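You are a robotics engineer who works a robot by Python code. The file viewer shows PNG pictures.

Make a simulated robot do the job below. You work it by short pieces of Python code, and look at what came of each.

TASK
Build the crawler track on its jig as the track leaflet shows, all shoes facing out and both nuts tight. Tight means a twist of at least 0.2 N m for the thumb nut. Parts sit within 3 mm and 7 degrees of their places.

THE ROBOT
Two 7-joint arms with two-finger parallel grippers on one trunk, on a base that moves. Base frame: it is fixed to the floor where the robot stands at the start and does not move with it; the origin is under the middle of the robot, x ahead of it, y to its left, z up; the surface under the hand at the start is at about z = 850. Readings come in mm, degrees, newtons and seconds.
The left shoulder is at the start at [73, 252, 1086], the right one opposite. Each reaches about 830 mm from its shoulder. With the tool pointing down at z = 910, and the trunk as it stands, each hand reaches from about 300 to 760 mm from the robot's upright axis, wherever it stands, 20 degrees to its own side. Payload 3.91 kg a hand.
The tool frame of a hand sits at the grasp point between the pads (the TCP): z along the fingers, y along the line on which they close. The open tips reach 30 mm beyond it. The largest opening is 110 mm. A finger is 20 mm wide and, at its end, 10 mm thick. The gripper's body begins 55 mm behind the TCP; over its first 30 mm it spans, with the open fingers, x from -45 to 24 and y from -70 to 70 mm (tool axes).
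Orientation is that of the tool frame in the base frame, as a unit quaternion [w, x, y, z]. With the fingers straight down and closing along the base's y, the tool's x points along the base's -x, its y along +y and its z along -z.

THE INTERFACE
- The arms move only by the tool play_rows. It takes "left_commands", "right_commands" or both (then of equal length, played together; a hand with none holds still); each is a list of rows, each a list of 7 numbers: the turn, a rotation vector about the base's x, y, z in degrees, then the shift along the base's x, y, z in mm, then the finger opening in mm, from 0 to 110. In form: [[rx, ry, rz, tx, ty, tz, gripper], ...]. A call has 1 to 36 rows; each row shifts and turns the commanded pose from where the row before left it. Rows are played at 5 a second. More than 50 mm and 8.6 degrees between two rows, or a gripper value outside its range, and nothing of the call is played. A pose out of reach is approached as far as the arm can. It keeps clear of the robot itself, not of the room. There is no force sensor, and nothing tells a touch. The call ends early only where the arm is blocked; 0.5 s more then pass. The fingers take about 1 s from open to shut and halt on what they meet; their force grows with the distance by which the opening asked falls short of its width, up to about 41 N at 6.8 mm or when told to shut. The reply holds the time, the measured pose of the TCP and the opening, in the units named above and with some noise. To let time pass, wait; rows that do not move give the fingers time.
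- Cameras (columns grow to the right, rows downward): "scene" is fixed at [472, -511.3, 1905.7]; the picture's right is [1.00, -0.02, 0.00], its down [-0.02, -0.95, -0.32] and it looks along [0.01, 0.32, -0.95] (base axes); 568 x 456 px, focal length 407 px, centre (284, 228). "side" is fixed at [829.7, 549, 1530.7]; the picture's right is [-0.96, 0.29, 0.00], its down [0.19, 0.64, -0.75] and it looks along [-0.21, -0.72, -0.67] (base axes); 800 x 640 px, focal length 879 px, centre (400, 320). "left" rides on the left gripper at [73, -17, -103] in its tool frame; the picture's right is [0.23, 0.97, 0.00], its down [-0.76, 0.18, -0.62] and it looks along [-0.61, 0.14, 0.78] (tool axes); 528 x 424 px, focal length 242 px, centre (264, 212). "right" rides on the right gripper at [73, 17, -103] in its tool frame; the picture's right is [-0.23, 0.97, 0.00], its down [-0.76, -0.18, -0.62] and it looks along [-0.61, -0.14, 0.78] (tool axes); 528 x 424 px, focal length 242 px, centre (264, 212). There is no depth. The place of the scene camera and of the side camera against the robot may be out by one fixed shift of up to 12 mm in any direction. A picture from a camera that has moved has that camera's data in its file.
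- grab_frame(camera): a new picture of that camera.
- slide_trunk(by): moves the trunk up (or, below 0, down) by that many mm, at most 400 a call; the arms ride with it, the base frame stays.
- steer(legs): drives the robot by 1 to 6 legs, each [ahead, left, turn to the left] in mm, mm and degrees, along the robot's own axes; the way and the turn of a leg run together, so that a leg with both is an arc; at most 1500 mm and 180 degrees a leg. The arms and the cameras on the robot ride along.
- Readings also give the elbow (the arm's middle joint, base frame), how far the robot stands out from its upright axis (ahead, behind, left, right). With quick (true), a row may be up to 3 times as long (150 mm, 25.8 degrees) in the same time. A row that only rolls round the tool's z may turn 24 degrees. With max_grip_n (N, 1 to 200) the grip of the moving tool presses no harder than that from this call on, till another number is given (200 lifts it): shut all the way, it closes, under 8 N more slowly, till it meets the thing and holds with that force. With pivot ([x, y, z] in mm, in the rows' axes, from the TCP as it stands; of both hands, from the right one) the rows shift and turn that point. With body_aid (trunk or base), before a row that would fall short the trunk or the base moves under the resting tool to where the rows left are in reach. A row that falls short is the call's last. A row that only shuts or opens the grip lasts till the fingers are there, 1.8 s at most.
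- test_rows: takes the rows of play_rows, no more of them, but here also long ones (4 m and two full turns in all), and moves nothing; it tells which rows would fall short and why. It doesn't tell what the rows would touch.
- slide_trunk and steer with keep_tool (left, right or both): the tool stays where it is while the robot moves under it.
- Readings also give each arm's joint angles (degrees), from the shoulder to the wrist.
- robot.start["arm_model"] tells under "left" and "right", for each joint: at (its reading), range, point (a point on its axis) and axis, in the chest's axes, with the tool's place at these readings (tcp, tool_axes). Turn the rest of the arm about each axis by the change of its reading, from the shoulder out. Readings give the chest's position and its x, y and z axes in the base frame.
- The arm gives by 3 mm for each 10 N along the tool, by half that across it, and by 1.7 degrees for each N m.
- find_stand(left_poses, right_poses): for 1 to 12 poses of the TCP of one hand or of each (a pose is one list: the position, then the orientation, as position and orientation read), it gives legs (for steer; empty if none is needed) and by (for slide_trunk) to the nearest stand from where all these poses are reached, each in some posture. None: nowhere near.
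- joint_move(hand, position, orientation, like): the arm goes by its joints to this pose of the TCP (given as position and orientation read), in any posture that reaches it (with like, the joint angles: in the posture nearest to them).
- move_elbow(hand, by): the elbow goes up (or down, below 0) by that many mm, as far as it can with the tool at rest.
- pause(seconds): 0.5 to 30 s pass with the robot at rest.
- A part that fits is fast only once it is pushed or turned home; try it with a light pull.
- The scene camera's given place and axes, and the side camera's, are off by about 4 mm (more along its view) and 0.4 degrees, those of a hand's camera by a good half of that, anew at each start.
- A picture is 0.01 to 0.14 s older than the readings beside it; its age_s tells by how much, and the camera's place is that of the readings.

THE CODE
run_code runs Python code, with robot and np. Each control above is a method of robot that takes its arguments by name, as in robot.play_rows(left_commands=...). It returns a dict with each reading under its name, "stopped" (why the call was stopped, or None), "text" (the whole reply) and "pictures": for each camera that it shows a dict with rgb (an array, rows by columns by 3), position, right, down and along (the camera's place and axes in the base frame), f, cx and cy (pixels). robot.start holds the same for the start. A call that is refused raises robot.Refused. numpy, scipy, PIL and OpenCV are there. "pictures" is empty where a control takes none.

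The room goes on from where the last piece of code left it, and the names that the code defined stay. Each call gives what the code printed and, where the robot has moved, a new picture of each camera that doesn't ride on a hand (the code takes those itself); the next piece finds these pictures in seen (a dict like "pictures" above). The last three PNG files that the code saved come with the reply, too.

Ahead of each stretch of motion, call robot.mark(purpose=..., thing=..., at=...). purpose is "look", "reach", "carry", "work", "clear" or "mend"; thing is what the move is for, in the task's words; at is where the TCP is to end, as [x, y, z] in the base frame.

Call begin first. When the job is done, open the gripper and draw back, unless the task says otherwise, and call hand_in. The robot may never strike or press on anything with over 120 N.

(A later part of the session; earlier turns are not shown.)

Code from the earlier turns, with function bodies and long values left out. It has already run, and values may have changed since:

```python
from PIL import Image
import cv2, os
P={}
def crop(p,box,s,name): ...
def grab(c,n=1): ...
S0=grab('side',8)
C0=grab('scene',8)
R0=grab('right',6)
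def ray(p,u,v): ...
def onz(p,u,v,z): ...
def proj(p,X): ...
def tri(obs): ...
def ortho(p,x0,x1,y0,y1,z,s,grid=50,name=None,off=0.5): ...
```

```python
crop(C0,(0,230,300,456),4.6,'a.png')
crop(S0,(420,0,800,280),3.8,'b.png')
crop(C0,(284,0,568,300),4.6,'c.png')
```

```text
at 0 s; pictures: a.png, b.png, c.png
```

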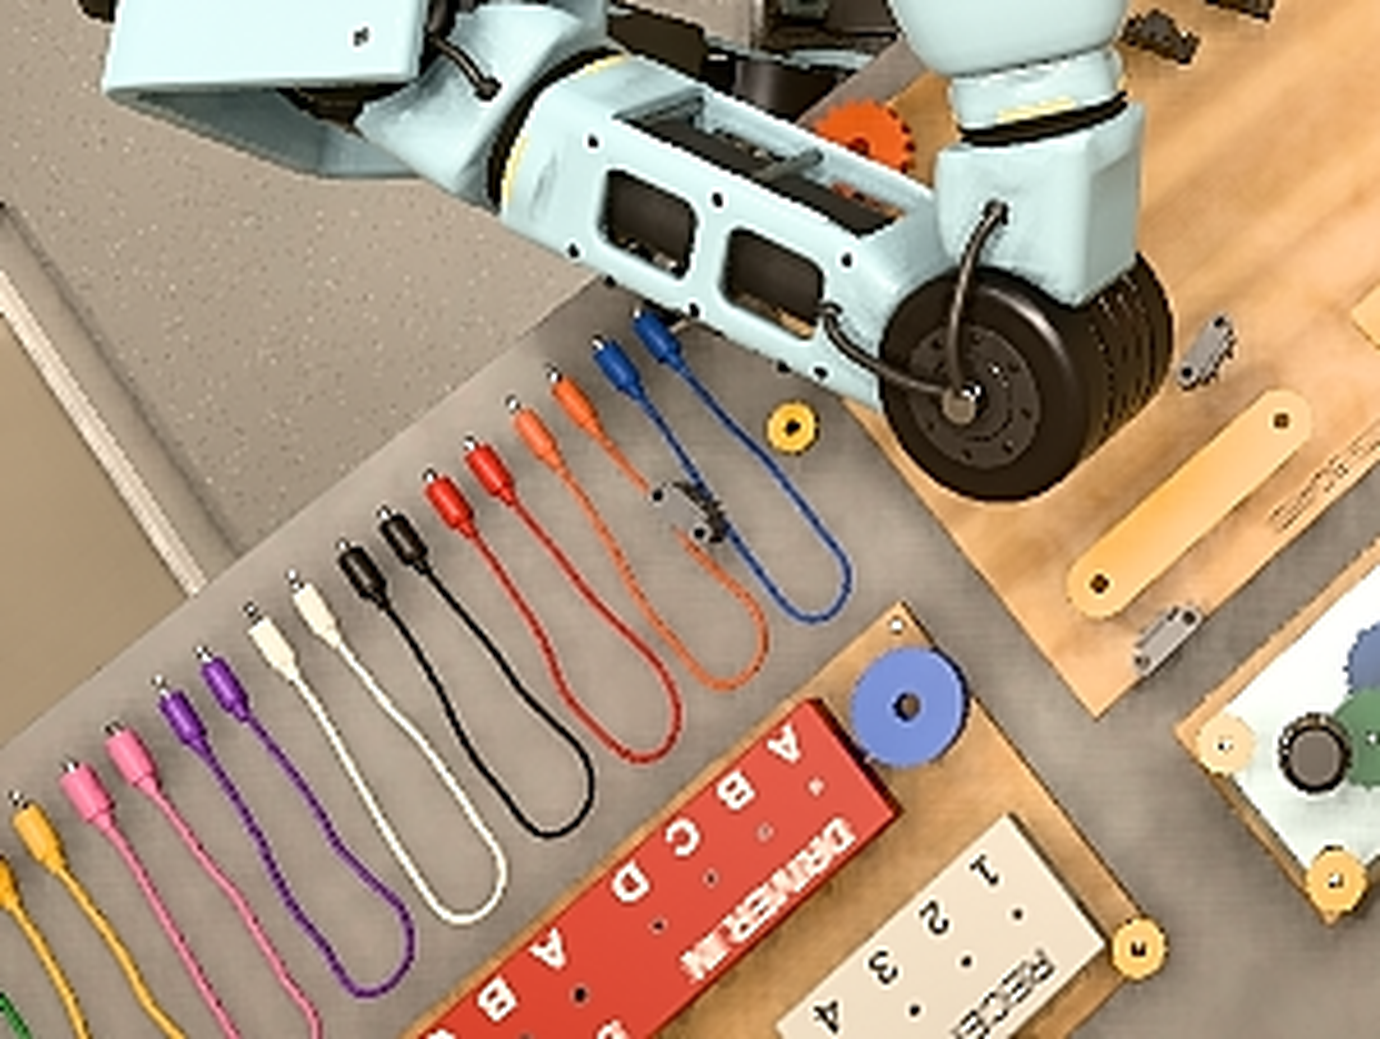

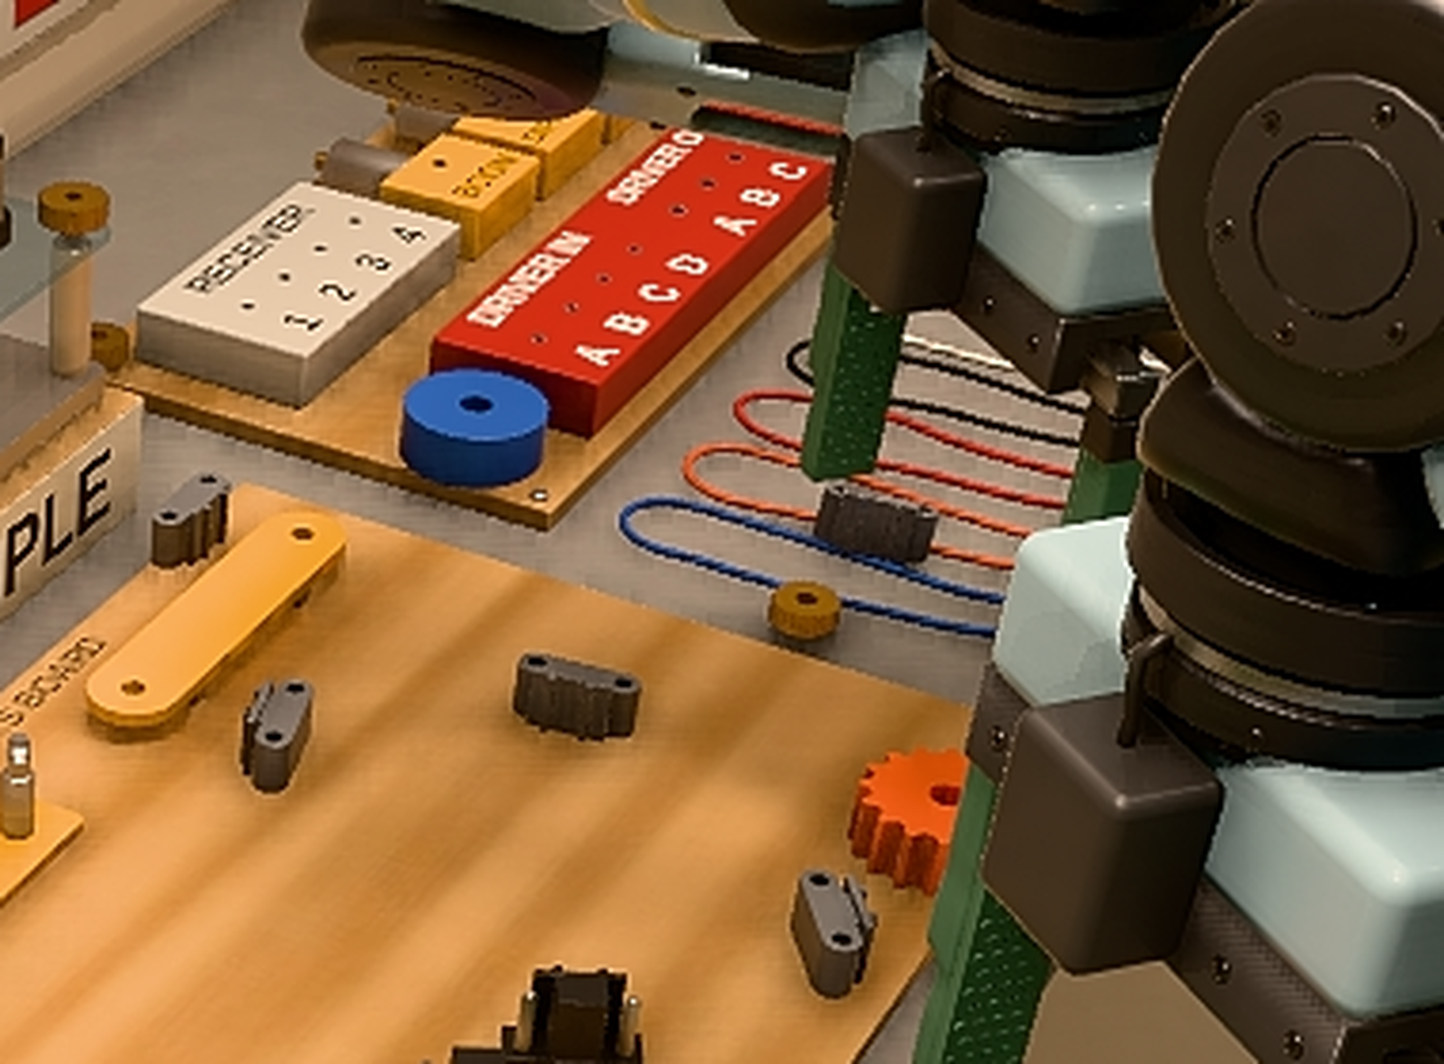

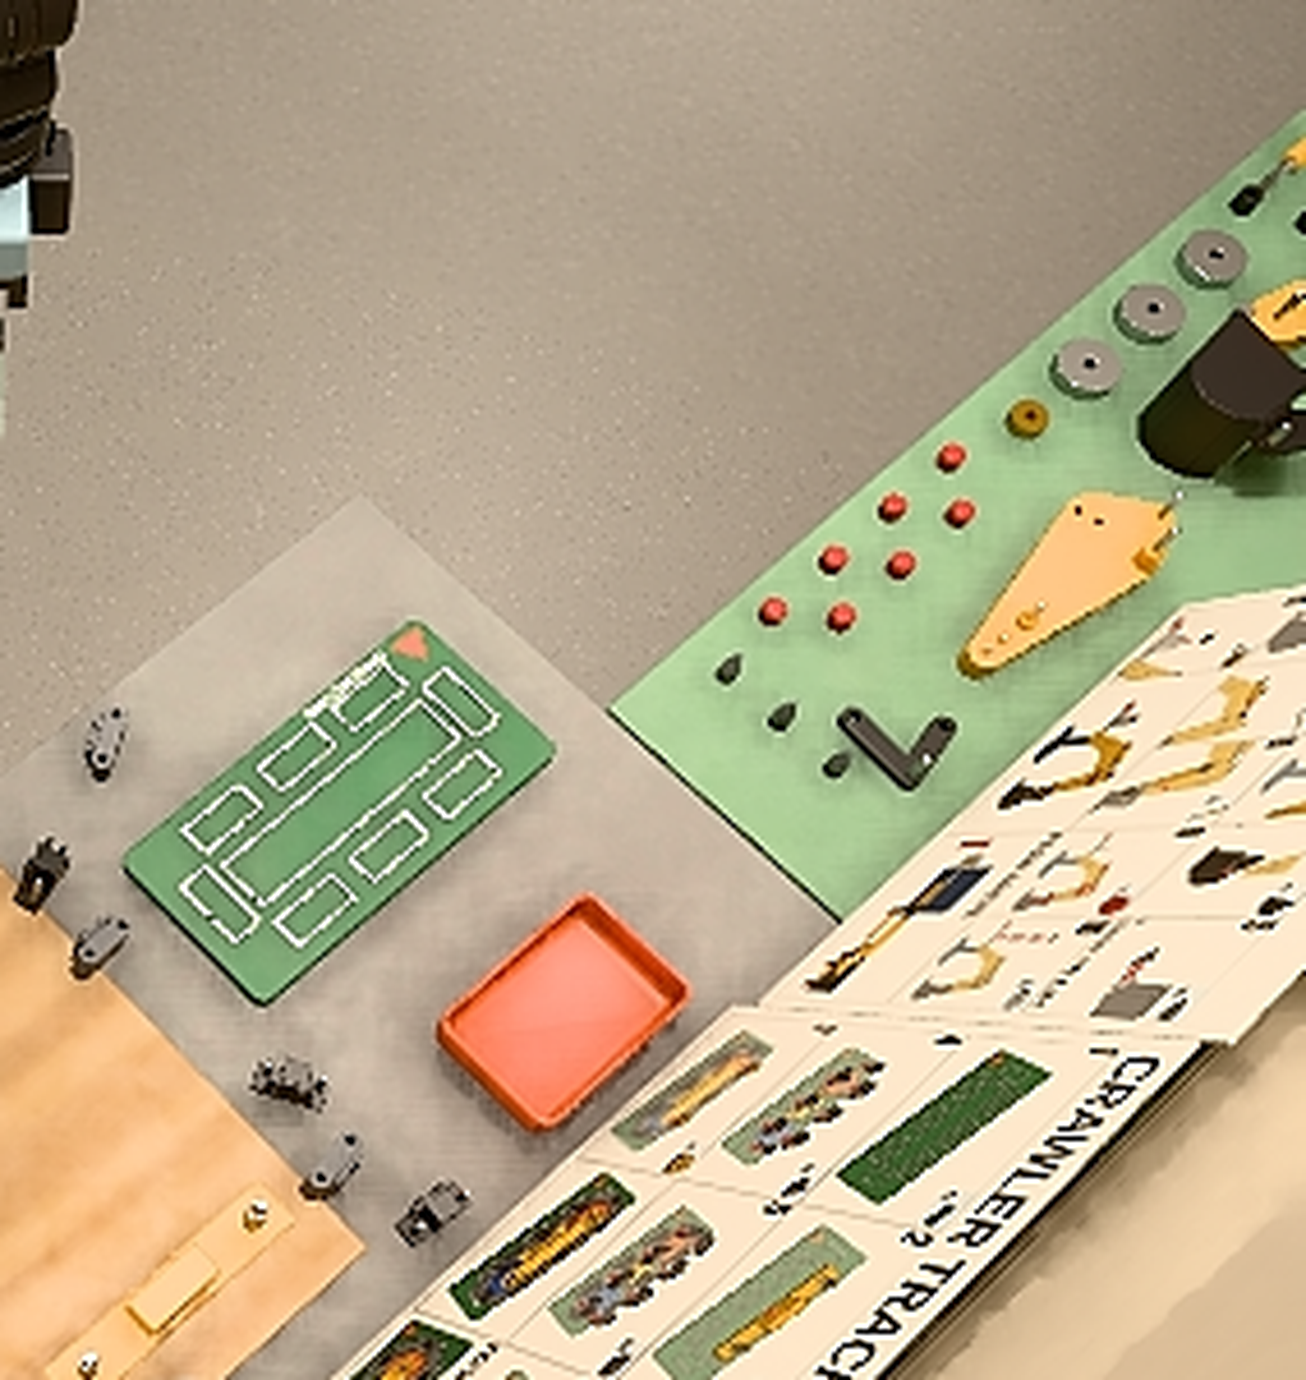

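```python
import time
def cropg(p,box,s,name=None,step=10,gam=1.0):
    a=p['rgb'] if isinstance(p,dict) else p
    if gam!=1: a=(255*(a/255.)**gam).astype(np.uint8)
    im=Image.fromarray(a).crop(box); im=np.array(im.resize((int(im.width*s),int(im.height*s)),Image.BICUBIC))
    if step:
      for x in range(int(np.ceil(box[0]/step)*step),box[2],step):
        c=int((x-box[0])*s); cv2.line(im,(c,0),(c,6),(0,0,255),1); cv2.putText(im,str(x),(c+1,17),0,0.38,(0,0,255),1)
      for y in range(int(np.ceil(box[1]/step)*step),box[3],step):
        r=int((y-box[1])*s); cv2.line(im,(0,r),(6,r),(0,0,255),1); cv2.putText(im,str(y),(7,r+4),0,0.38,(0,0,255),1)
    if name: Image.fromarray(im).save(name)
    return im
cropg(S0,(225,335,500,590),5,'a.png')
cropg(S0,(455,240,615,400),8,'b.png',gam=0.6)
cropg(S0,(255,180,455,345),7,'c.png',gam=0.6)
```

```text
at 0 s; pictures: a.png, b.png, c.png
```

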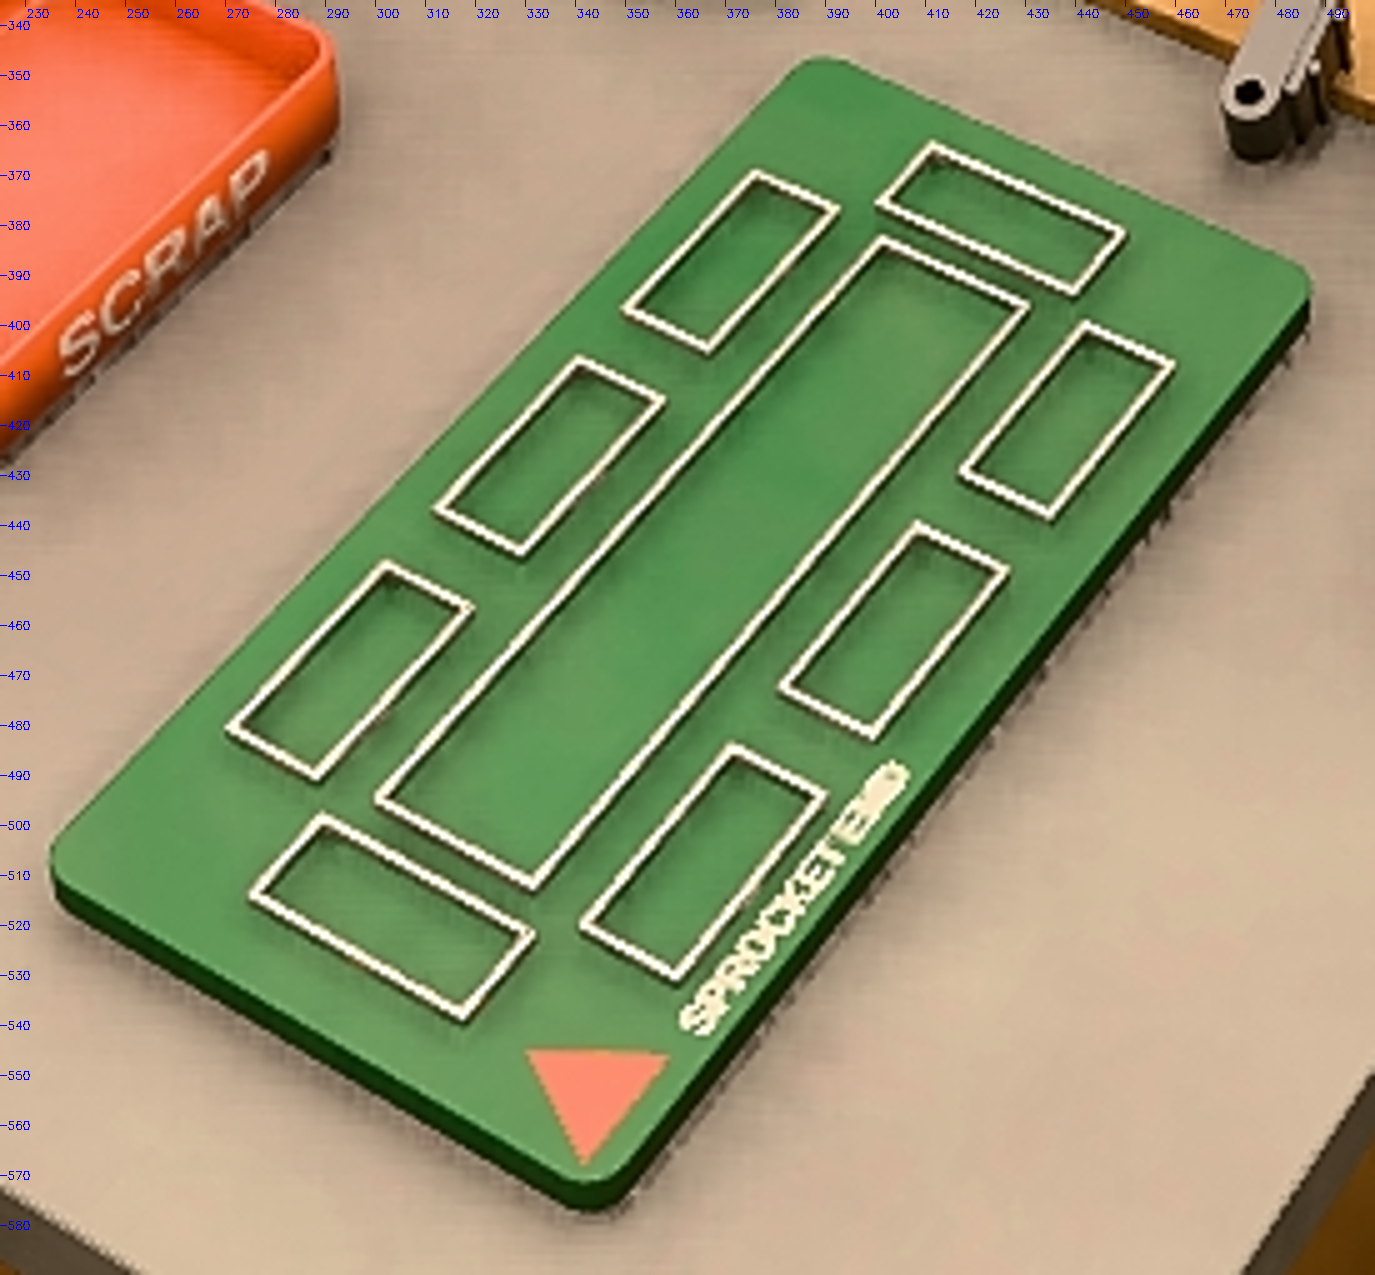

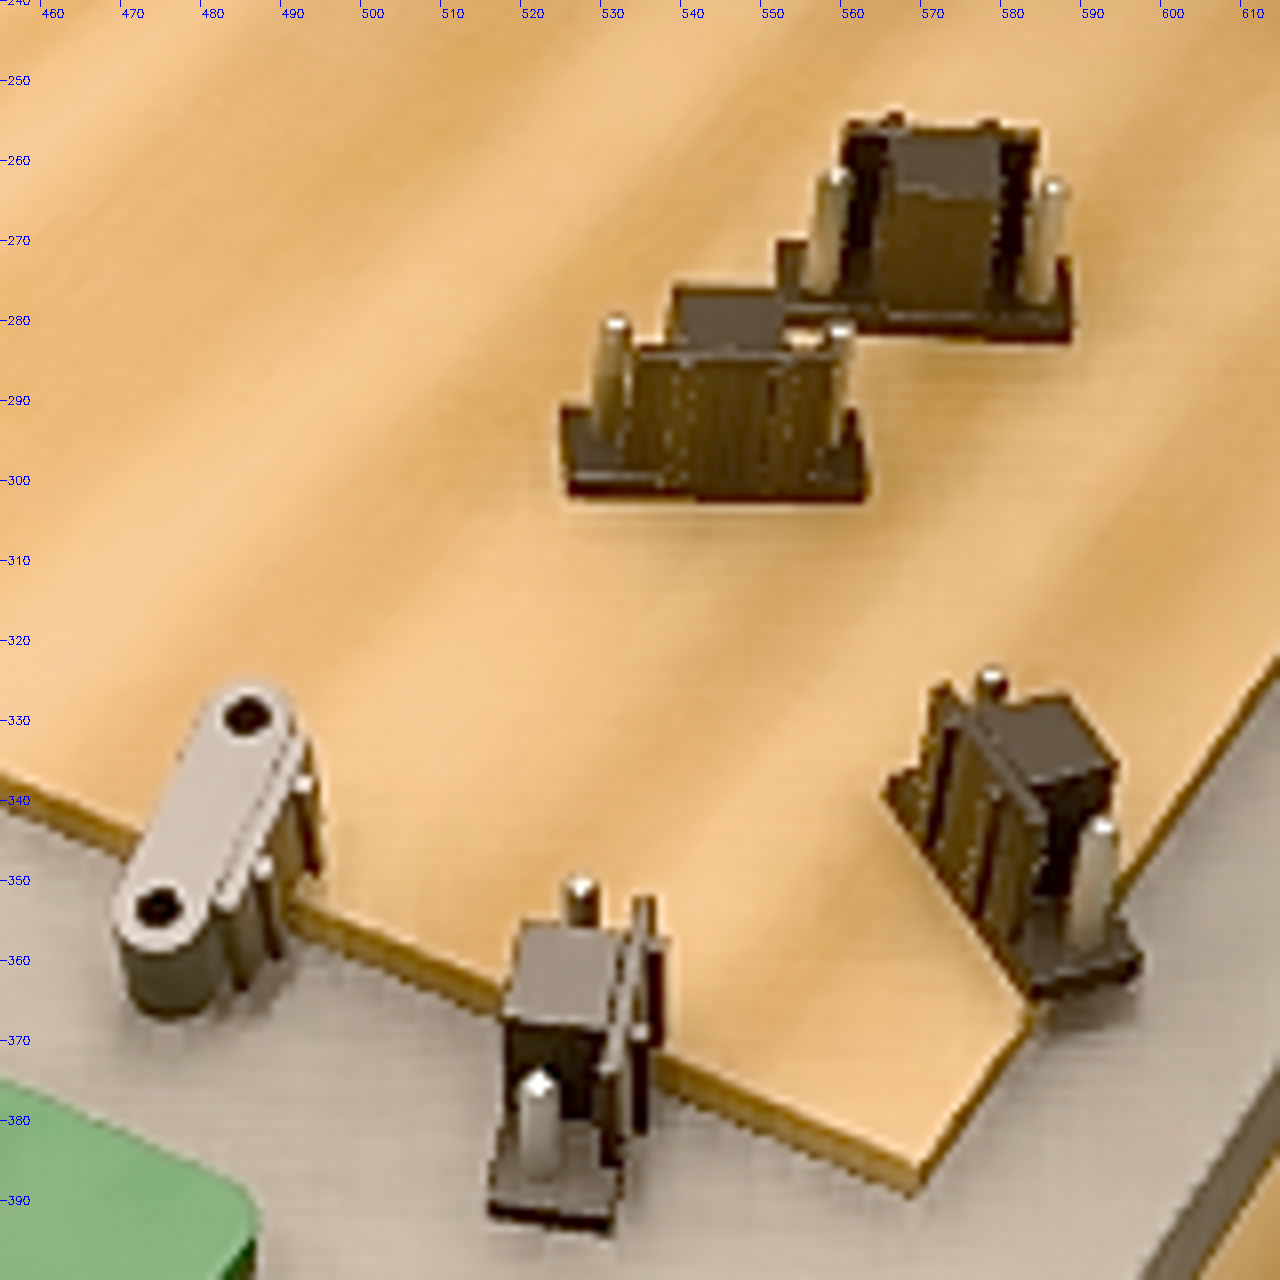

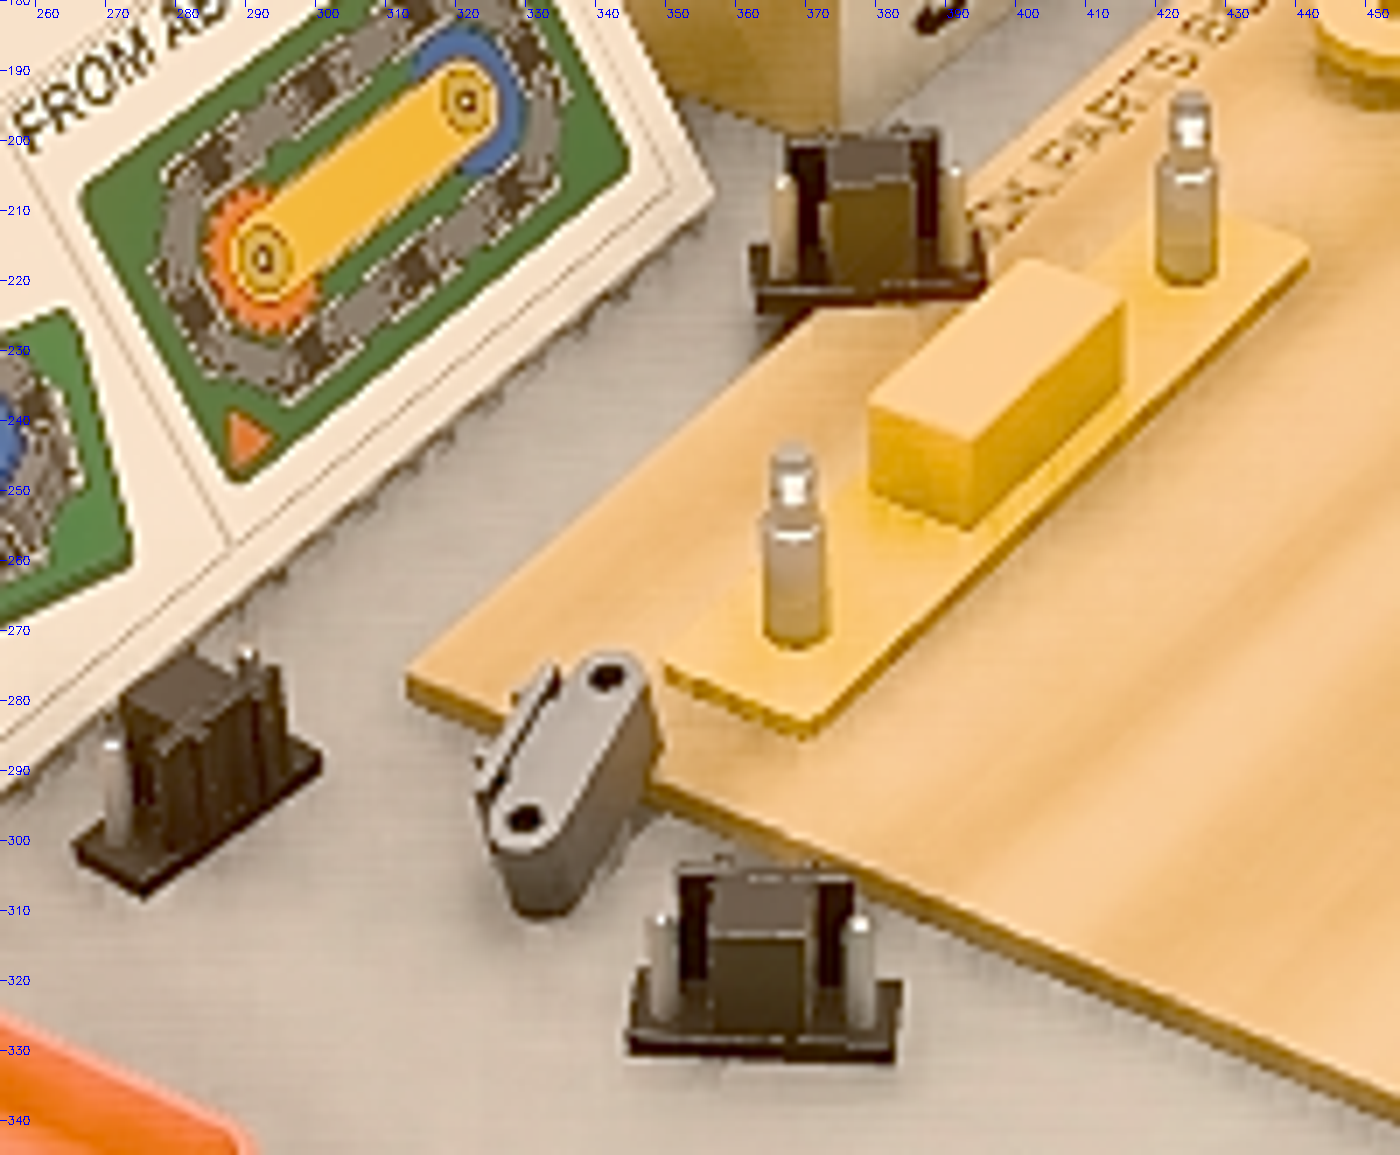

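```python
import shutil,sys
print(shutil.which('gcc'),shutil.which('cc'),os.cpu_count(),sys.version)
try:
    import numba; print('numba')
except Exception as e: print(e)
def A(x,y): return (225+x/5,335+y/5)
rects={'far1':[(757,173),(837,209),(708,350),(626,311)],'far2':[(580,358),(663,399),(521,553),(436,510)],'far3':[(386,564),(471,607),(316,778),(229,728)],
'near1':[(1086,324),(1172,364),(1049,517),(961,471)],'near2':[(917,524),(1007,570),(872,737),(781,687)],'near3':[(733,747),(825,795),(676,979),(583,925)],
'endI':[(932,146),(1124,233),(1074,293),(879,202)],'endS':[(323,817),(533,934),(463,1018),(251,895)],'frame':[(884,239),(1028,305),(534,887),(377,800)]}
for k,v in rects.items():
    X=np.array([onz(S0,*A(*q),858)[:2] for q in v])
    e=np.roll(X,-1,0)-X
    print(k,X.mean(0).round(1),np.linalg.norm(e,axis=1).round(1),np.degrees(np.arctan2(e[:,1],e[:,0])).round(1))
# table edge
for q in [(470,600),(680,275),(560,468)]: print('edge',onz(S0,*q,850).round())
for q in [(0,361),(362,107),(416,155)]: print('edgeC',onz(C0,*q,850).round())
for y in (80,120,160):
    for q in [(738,500),(690,490),(668,605)]:
        d=ray(S0,*q); print('leg',y,q,(S0['position']+d*(y-S0['position'][1])/d[1]).round())
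print(onz(S0,668,605,20).round(),onz(S0,700,640,20).round())
cropg(S0,(560,250,800,640),3.4,'a.png',step=20,gam=0.7)
cropg(C0,(0,0,300,330),4,'b.png',step=20,gam=0.7)
```

```text
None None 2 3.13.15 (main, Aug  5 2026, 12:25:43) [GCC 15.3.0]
No module named 'numba'
far1 [672.9 -81.3] [20.5 48.9 20.7 48.8] [ 131.2   40.5  -49.  -139.7]
far2 [722.6 -39.3] [21.  48.9 20.9 49.1] [ 130.5   40.3  -48.9 -139.6]
far3 [772.3   3.1] [20.7 49.1 21.3 48.4] [ 131.6   40.8  -50.2 -139.9]
near1 [619.1 -18.5] [20.7 49.2 21.2 48.5] [ 130.4   40.6  -51.5 -140. ]
near2 [668.8  23.8] [21.3 49.  21.2 48.8] [ 129.6   40.4  -51.  -139.5]
near3 [718.4  66.3] [20.9 48.9 21.  48.4] [ 130.8   40.4  -50.5 -139.8]
endI [614.6 -76.8] [48.5 20.9 49.  20.7] [ 130.4   40.8  -49.9 -140.6]
endS [776.9  61.7] [48.6 21.4 48.9 21.1] [ 130.7   40.8  -49.7 -140. ]
frame [695.5  -7.6] [ 35.8 175.4  36.5 175.2] [ 130.8   40.5  -49.4 -139.7]
edge [657. 180. 850.]
edge [ 256. -165.  850.]
edge [523.  70. 850.]
edgeC [-228. -484.  850.]
edgeC [725. 233. 850.]
edgeC [869.  65. 850.]
leg 80 (738, 500) [294.  80. 723.]
leg 80 (690, 490) [365.  80. 768.]
leg 80 (668, 605) [336.  80. 522.]
leg 120 (738, 500) [339. 120. 792.]
leg 120 (690, 490) [405. 120. 833.]
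leg 120 (668, 605) [378. 120. 608.]
leg 160 (738, 500) [385. 160. 861.]
leg 160 (690, 490) [445. 160. 898.]
leg 160 (668, 605) [420. 160. 694.]
[  90. -154.   20.] [ 70. -74.  20.]
at 0 s; pictures: a.png, b.png
```

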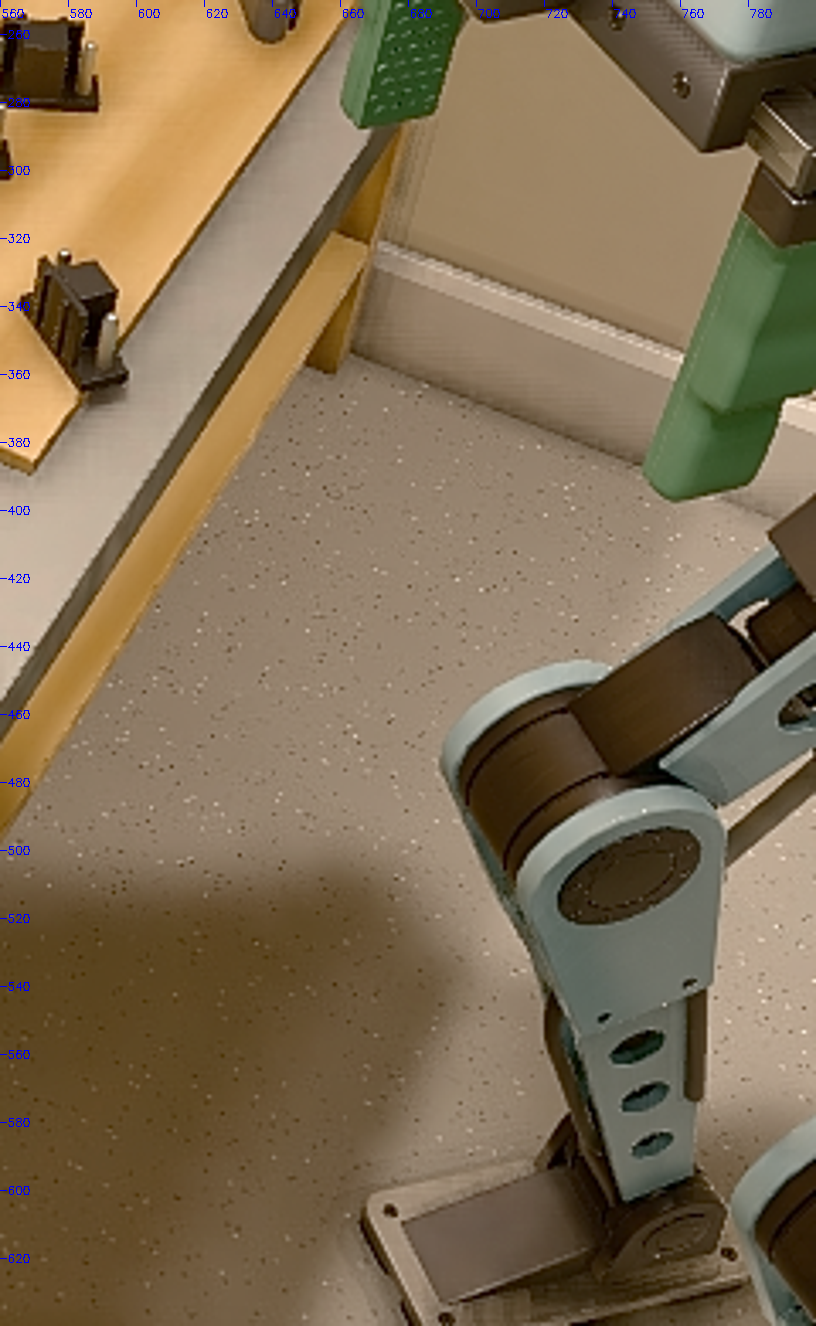

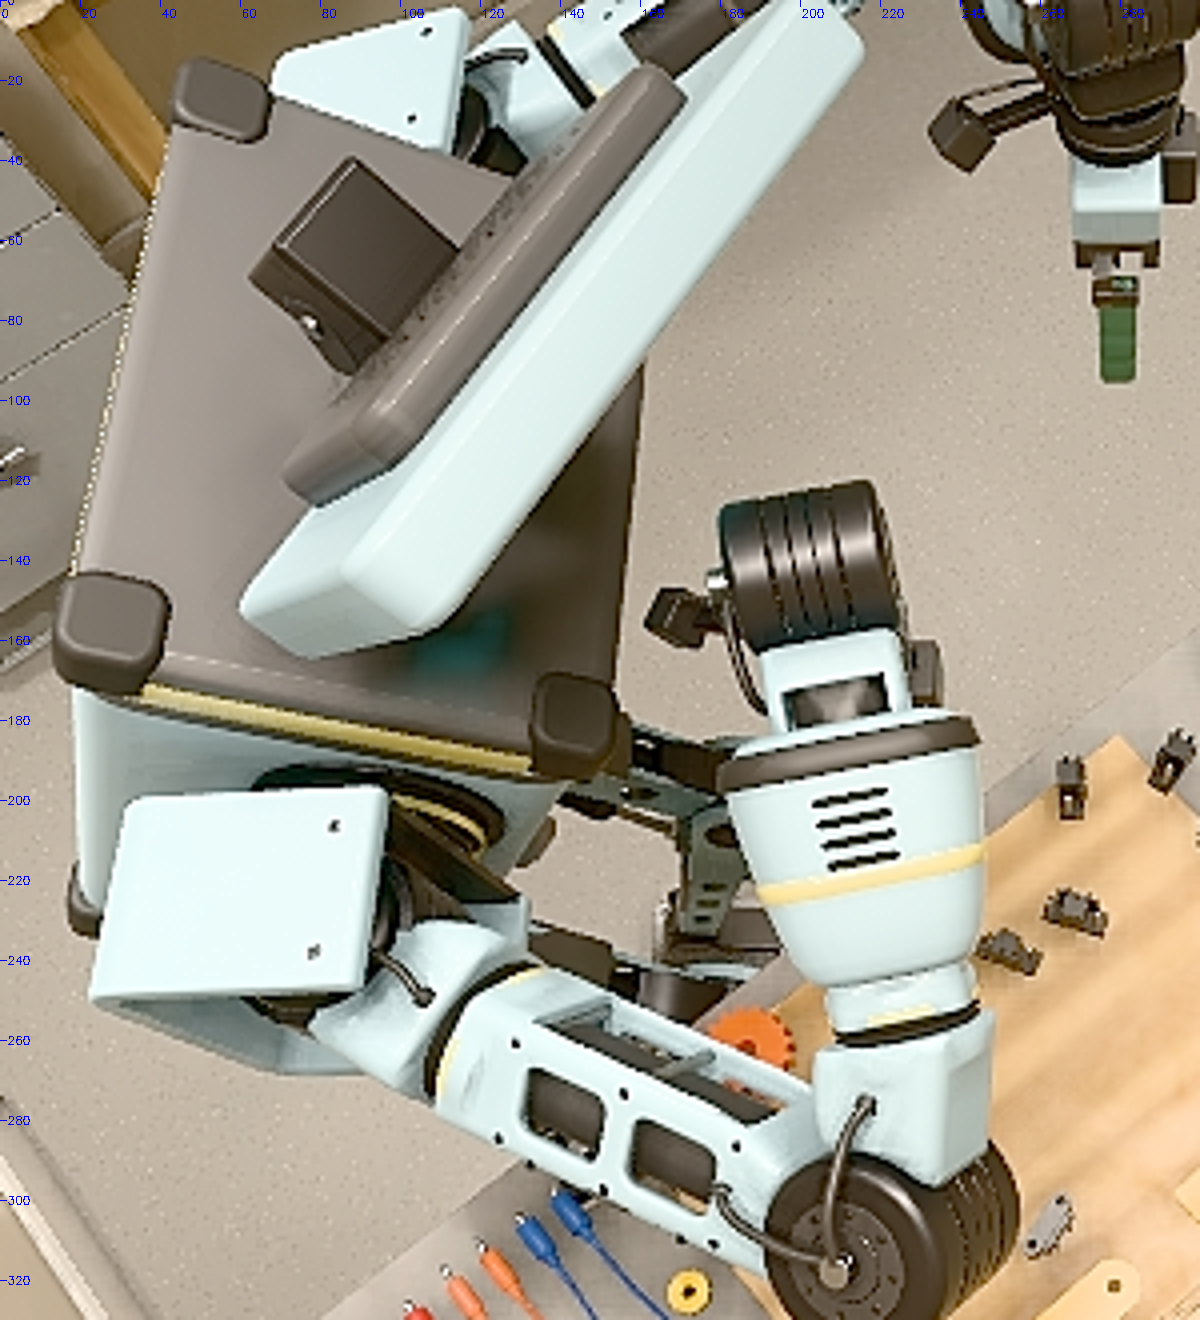

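```python
from scipy.spatial.transform import Rotation as Rot
from scipy.optimize import least_squares
AM=robot.start['arm_model']
def rodr(a,t):
    K=np.array([[0,-a[2],a[1]],[a[2],0,-a[0]],[-a[1],a[0],0]]); return np.eye(3)+np.sin(t)*K+(1-np.cos(t))*K@K
def fk(h,q,full=False):
    m=AM[h]; R=np.eye(3); t=np.zeros(3); pts=[];ax=[]
    for i in range(7):
        a=np.array(m['axis'][i]);a=a/np.linalg.norm(a);p=np.array(m['point'][i])
        pts.append(R@p+t); ax.append(R@a)
        Ri=rodr(a,np.radians(q[i]-m['at'][i])); t=R@(p-Ri@p)+t; R=R@Ri
    P_=R@np.array(m['tcp'])+t; T=R@np.array(m['tool_axes']).T
    return (P_,T,np.array(pts),np.array(ax)) if full else (P_,T)
def Rz(d): return rodr([0,0,1],np.radians(d))
RD=np.diag([-1.,1,-1])
def Rtool(yaw): return Rz(yaw)@RD     # yaw 0: camera on the -x side, closing along y
CH=np.array(robot.start['chest axes']).T; CP=np.array([56.8,0,1097.3])
def ik(h,p,R,q0,iters=60):
    rg=np.array(AM[h]['range']); q=np.array(q0,float); mid=rg.mean(1); half=(rg[:,1]-rg[:,0])/2
    for it in range(iters):
        P_,T,pts,ax=fk(h,q,True)
        e=np.r_[p-P_,200*Rot.from_matrix(R@T.T).as_rotvec()]
        J=np.vstack([np.cross(ax,P_-pts).T,200*ax.T])
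        Ji=J.T@np.linalg.inv(J@J.T+25*np.eye(6))
        g=-((q-mid)/half)**5*0.15
        dq=Ji@e+(np.eye(7)-Ji@J)@g*(it<iters-8)
        dq*=min(1,0.3/np.abs(dq).max()); q=np.clip(q+np.degrees(dq),rg[:,0],rg[:,1])
    return q,np.linalg.norm(e)
TH=40.4; U=np.array([np.cos(np.radians(TH)),np.sin(np.radians(TH))]); V=np.array([U[1],-U[0]])
pts={'jigS':(778,62),'jigI':(615,-77),'jigF3':(772,3),'jigN1':(619,-18),'frame':(572,-303),'spr':(220,-250),'idl':(262,-545),'B1':(435,-62),'B4':(392,-181),'B6':(728,-258),'B7':(580,-365),'B8':(130,-325),'G1':(551,48),'G5':(397,-515),'G7':(282,-218),'G8':(138,-445),'N2':(384,-664)}
for k,v in pts.items(): print(k,(np.array(v)@U).round(),(np.array(v)@V).round(),end='; ')
print('edge v',np.array([523,70])@V,np.array([725,233])@V,np.array([725,233])@U)
def evalst(h,u0,v0,hd,z=890):
    o=np.r_[u0*U+v0*V,0]; Rb=Rz(hd); out={}
    sh=o+Rb@np.array([74,-252 if h=='right' else 252,1087])
    for k,v in pts.items():
        w=np.r_[v,z+190]; b=Rb.T@(w-o)
        out[k]=(int(np.linalg.norm(w-sh)),int(b[0]),int(b[1]))
    return out
for st in [('right',380,80,-50),('right',330,70,-35),('right',300,70,-25),('left',0,90,-50),('left',40,90,-65)]:
    print(st,evalst(*st))
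```

```text
jigS 633.0 457.0; jigI 418.0 457.0; jigF3 590.0 498.0; jigN1 460.0 415.0; frame 239.0 601.0; spr 6.0 333.0; idl -154.0 585.0; B1 291.0 329.0; B4 181.0 392.0; B6 387.0 668.0; B7 205.0 654.0; B8 -112.0 332.0; G1 451.0 321.0; G5 -31.0 649.0; G7 73.0 349.0; G8 -183.0 428.0; N2 -138.0 755.0; edge v 285.6590267284459 292.4485026147102 703.1272099118437
('right', 380, 80, -50) {'jigS': (590, 375, 255), 'jigI': (421, 376, 41), 'jigF3': (577, 416, 212), 'jigN1': (423, 334, 82), 'frame': (462, 522, -137), 'spr': (218, 255, -372), 'idl': (516, 508, -530), 'B1': (241, 249, -87), 'B4': (245, 313, -196), 'B6': (577, 588, 11), 'B7': (507, 575, -170), 'B8': (299, 255, -489), 'G1': (364, 240, 72), 'G5': (522, 572, -407), 'G7': (203, 270, -304), 'G8': (415, 352, -560), 'N2': (658, 678, -513)}
('right', 330, 70, -35) {'jigS': (584, 450, 195), 'jigI': (402, 397, -12), 'jigF3': (566, 479, 143), 'jigN1': (412, 366, 38), 'frame': (418, 491, -221), 'spr': (162, 172, -380), 'idl': (459, 376, -597), 'B1': (223, 240, -102), 'B4': (201, 274, -225), 'B6': (542, 593, -95), 'B7': (459, 533, -268), 'B8': (250, 141, -493), 'G1': (364, 272, 53), 'G5': (464, 469, -495), 'G7': (147, 205, -318), 'G8': (364, 217, -587), 'N2': (600, 544, -625)}
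('right', 300, 70, -25) {'jigS': (572, 490, 141), 'jigI': (382, 401, -53), 'jigF3': (551, 509, 85), 'jigN1': (397, 380, 1), 'frame': (384, 457, -276), 'spr': (132, 116, -377), 'idl': (427, 279, -626), 'B1': (208, 231, -115), 'B4': (169, 243, -242), 'B6': (512, 580, -169), 'B7': (424, 491, -329), 'B8': (231, 66, -483), 'G1': (357, 290, 32), 'G5': (428, 388, -542), 'G7': (110, 159, -322), 'G8': (340, 124, -588), 'N2': (565, 440, -683)}
('left', 0, 90, -50) {'jigS': (479, 362, 635), 'jigI': (335, 364, 420), 'jigF3': (474, 403, 592), 'jigN1': (324, 321, 461), 'frame': (435, 509, 242), 'spr': (297, 242, 7), 'idl': (582, 495, -150), 'B1': (168, 237, 292), 'B4': (236, 300, 183), 'B6': (520, 575, 391), 'B7': (490, 562, 209), 'B8': (399, 242, -109), 'G1': (252, 227, 452), 'G5': (560, 559, -27), 'G7': (255, 258, 75), 'G8': (507, 339, -180), 'N2': (705, 665, -133)}
('left', 40, 90, -65) {'jigS': (434, 196, 668), 'jigI': (276, 253, 462), 'jigF3': (423, 247, 638), 'jigN1': (271, 201, 490), 'frame': (374, 440, 327), 'spr': (278, 243, 31), 'idl': (548, 528, -55), 'B1': (104, 163, 305), 'B4': (183, 253, 216), 'B6': (457, 465, 488), 'B7': (429, 499, 308), 'B8': (389, 273, -81), 'G1': (209, 113, 457), 'G5': (514, 558, 79), 'G7': (224, 240, 100), 'G8': (489, 385, -125), 'N2': (661, 687, 4)}
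at 0 s; pictures: none, as the robot has not moved
```

```python
def ikw(h,p,R,stand,q0=None,iters=60):
    o,hd=stand; Rb=Rz(hd)
    pc=CH.T@(Rb.T@(np.array(p)-np.r_[o,0])-CP); Rc=CH.T@Rb.T@R
    q,e=ik(h,pc,Rc,AM[h]['at'] if q0 is None else q0,iters)
    el=np.r_[o,0]+Rb@(CP+CH@fk(h,q,True)[2][3])
    return q,e,el
for u0,v0,hd in [(374,0,-35),(390,35,-42)]:
    st=(u0*U+v0*V,hd); print(st)
    for k,v in pts.items():
        s=k
        for z in (885,985):
            q,e,el=ikw('right',np.r_[v,z],Rtool(hd+30),st)
            s+=f' | {q.round().astype(int)} e={e:.0f} elz={el[2]:.0f}'
        print(s)
```

```text
(array([284.81532702, 242.396843  ]), -35)
jigS | [ 122  -13  -95   61  -86   86 -136] e=0 elz=1093 | [ 133  -13  -91   59  -78   93 -138] e=0 elz=1153
jigI | [ 124   26  -96  109  -89   85 -127] e=0 elz=1101 | [ 134   26  -90  107  -77   92 -129] e=0 elz=1158
jigF3 | [ 122   -5  -95   65  -86   86 -140] e=0 elz=1094 | [ 132   -5  -92   63  -78   93 -142] e=0 elz=1153
jigN1 | [ 125   18  -96  110  -88   84 -119] e=0 elz=1107 | [ 135   18  -90  107  -76   90 -121] e=0 elz=1166
frame | [ 120   49  -92   95  -90   88 -164] e=0 elz=1085 | [ 131   48  -89   93  -83   98 -164] e=0 elz=1130
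spr | [  84  121  -69  144  -89   69 -172] e=43 elz=1183 | [ 123  115  -70  143  -73  104 -172] e=26 elz=1092
idl | [  94   84  -62   76  -93   91 -172] e=164 elz=1072 | [ 114   82  -66   74  -96  106 -172] e=167 elz=1091
B1 | [ 122   46  -94  144  -92   87 -109] e=19 elz=1090 | [ 134   46  -81  144  -70   93 -111] e=0 elz=1148
B4 | [ 108   73  -79  143  -93   92 -140] e=0 elz=1065 | [ 124   72  -73  141  -73  102 -139] e=0 elz=1104
B6 | [ 121   19  -93   60  -88   87 -169] e=0 elz=1088 | [ 130   18  -92   57  -83   96 -171] e=0 elz=1140
B7 | [ 120   48  -92   82  -90   88 -172] e=12 elz=1085 | [ 130   46  -89   80  -85   99 -172] e=14 elz=1126
B8 | [ 107  128  -86  130  -88   79 -172] e=127 elz=1132 | [ 135  124  -79  127  -82  113 -172] e=119 elz=1053
G1 | [ 126   14  -97  124  -89   83 -101] e=0 elz=1114 | [ 136   15  -87  122  -74   88 -103] e=0 elz=1176
G5 | [ 115   70  -83   75  -92   90 -172] e=115 elz=1075 | [ 128   68  -85   72  -91  102 -172] e=117 elz=1110
G7 | [  70  108  -50  144  -91   74 -163] e=41 elz=1161 | [  89  105  -39  144  -69   94 -164] e=16 elz=1143
G8 | [ 108  113  -84  104  -87   83 -172] e=163 elz=1113 | [ 114  111  -71  102  -85  102 -172] e=163 elz=1108
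N2 | [ 116   50  -74   23 -103   90 -172] e=260 elz=1077 | [ 129   49  -79   22 -105   99 -172] e=263 elz=1127
(array([319.68413648, 226.11292065]), -42)
jigS | [ 122  -19  -95   63  -86   86 -128] e=0 elz=1094 | [ 134  -20  -91   60  -76   92 -130] e=0 elz=1158
jigI | [ 125   19  -96  111  -88   84 -119] e=0 elz=1106 | [ 135   19  -90  108  -76   90 -121] e=0 elz=1165
jigF3 | [ 123  -11  -95   67  -86   86 -132] e=0 elz=1096 | [ 134  -12  -91   65  -77   92 -133] e=0 elz=1158
jigN1 | [ 126   11  -97  111  -88   83 -111] e=0 elz=1111 | [ 136   12  -89  109  -75   89 -113] e=0 elz=1172
frame | [ 121   43  -93   97  -90   87 -156] e=0 elz=1089 | [ 131   42  -90   95  -81   96 -156] e=0 elz=1137
spr | [  78  117  -61  144  -89   69 -172] e=29 elz=1184 | [ 109  112  -59  144  -71   98 -172] e=11 elz=1121
idl | [ 104   79  -72   77  -94   91 -172] e=139 elz=1069 | [ 123   77  -76   75  -94  105 -172] e=141 elz=1097
B1 | [ 123   39  -96  144  -92   86 -101] e=27 elz=1097 | [ 135   39  -81  144  -69   91 -103] e=7 elz=1158
B4 | [ 113   67  -85  144  -93   91 -133] e=4 elz=1069 | [ 128   66  -77  142  -72  100 -132] e=0 elz=1115
B6 | [ 122   13  -94   63  -88   87 -161] e=0 elz=1090 | [ 131   12  -92   60  -82   95 -162] e=0 elz=1144
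B7 | [ 121   42  -93   84  -90   88 -167] e=0 elz=1087 | [ 131   41  -91   82  -83   97 -168] e=0 elz=1134
B8 | [ 103  123  -83  130  -88   78 -172] e=106 elz=1138 | [ 132  119  -79  128  -81  110 -172] e=98 elz=1067
G1 | [127   7 -97 125 -88  82 -92] e=0 elz=1119 | [137   8 -86 123 -73  87 -95] e=0 elz=1183
G5 | [ 118   64  -88   77  -91   89 -172] e=88 elz=1079 | [ 129   62  -86   74  -89  101 -172] e=90 elz=1114
G7 | [  72  100  -48  144  -92   80 -156] e=48 elz=1128 | [  86   97  -34  144  -69   98 -156] e=22 elz=1121
G8 | [ 100  107  -77  105  -86   82 -172] e=140 elz=1118 | [ 108  106  -65  102  -84  101 -172] e=140 elz=1114
N2 | [ 119   38  -78   13 -101   89 -172] e=205 elz=1083 | [ 129   41  -81   19 -102   98 -172] e=243 elz=1130
at 0 s; pictures: none, as the robot has not moved
```

```python
LOG=[]
def rd(r):
    global last
    last=r
    print('t',r['t'],'stop',r['stopped'],'| R',r['right_position'],r['right_orientation'],r['right_width'],r['right_joint angles'])
    return r
robot.mark(purpose='reach',thing='track frame',at=[469,4,1081])
r=rd(robot.steer(legs=[[161,344,-30]])); print(r['text'])
S1=grab('side',8); C1=grab('scene',8); L1=grab('left',6); R1=grab('right',6)
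print(robot.grab_frame(camera='right').keys())
crop(R1,(0,0,528,424),2.5,'a.png');crop(L1,(0,0,528,424),2,'b.png');crop(C1,(100,200,330,400),6,'c.png')
```

```text
t 3.7 stop None | R [467.9, 4.3, 1081.1] [0.0, 0.26, 0.966, -0.001] 110.1 [126.0, 31.9, -57.2, 125.8, -63.7, 115.2, -78.8]
t: 3.7
left_position: [736.4, 189.7, 1124.5]
left_orientation: [0.001, 0.26, 0.966, 0.0]
left_width: 109.7
left_joint angles: [136.4, 32.8, -71.0, 96.0, -72.4, 115.2, -110.5]
left_elbow: [753.5, 467.2, 1173.7]
right_position: [467.9, 4.3, 1081.1]
right_orientation: [0.0, 0.26, 0.966, -0.001]
right_width: 110.1
right_joint angles: [126.0, 31.9, -57.2, 125.8, -63.7, 115.2, -78.8]
right_elbow: [357.4, -243.4, 1129.6]
trunk travel left (down, up): [-350.0, 164.0]
robot x, y, heading: [243.4, 289.0, -30.1]
stands out: [525.0, 306.0, 483.0, 482.0]
chest position: [290.4, 263.4, 1096.8]
chest axes: [[0.7438, -0.4309, -0.5109], [0.5015, 0.8652, 0.0004], [0.4418, -0.2565, 0.8596]]
dict_keys(['stopped', 'text', 'taken', 'pictures'])
at 4 s; pictures: scene, side, a.png, b.png, c.png
```

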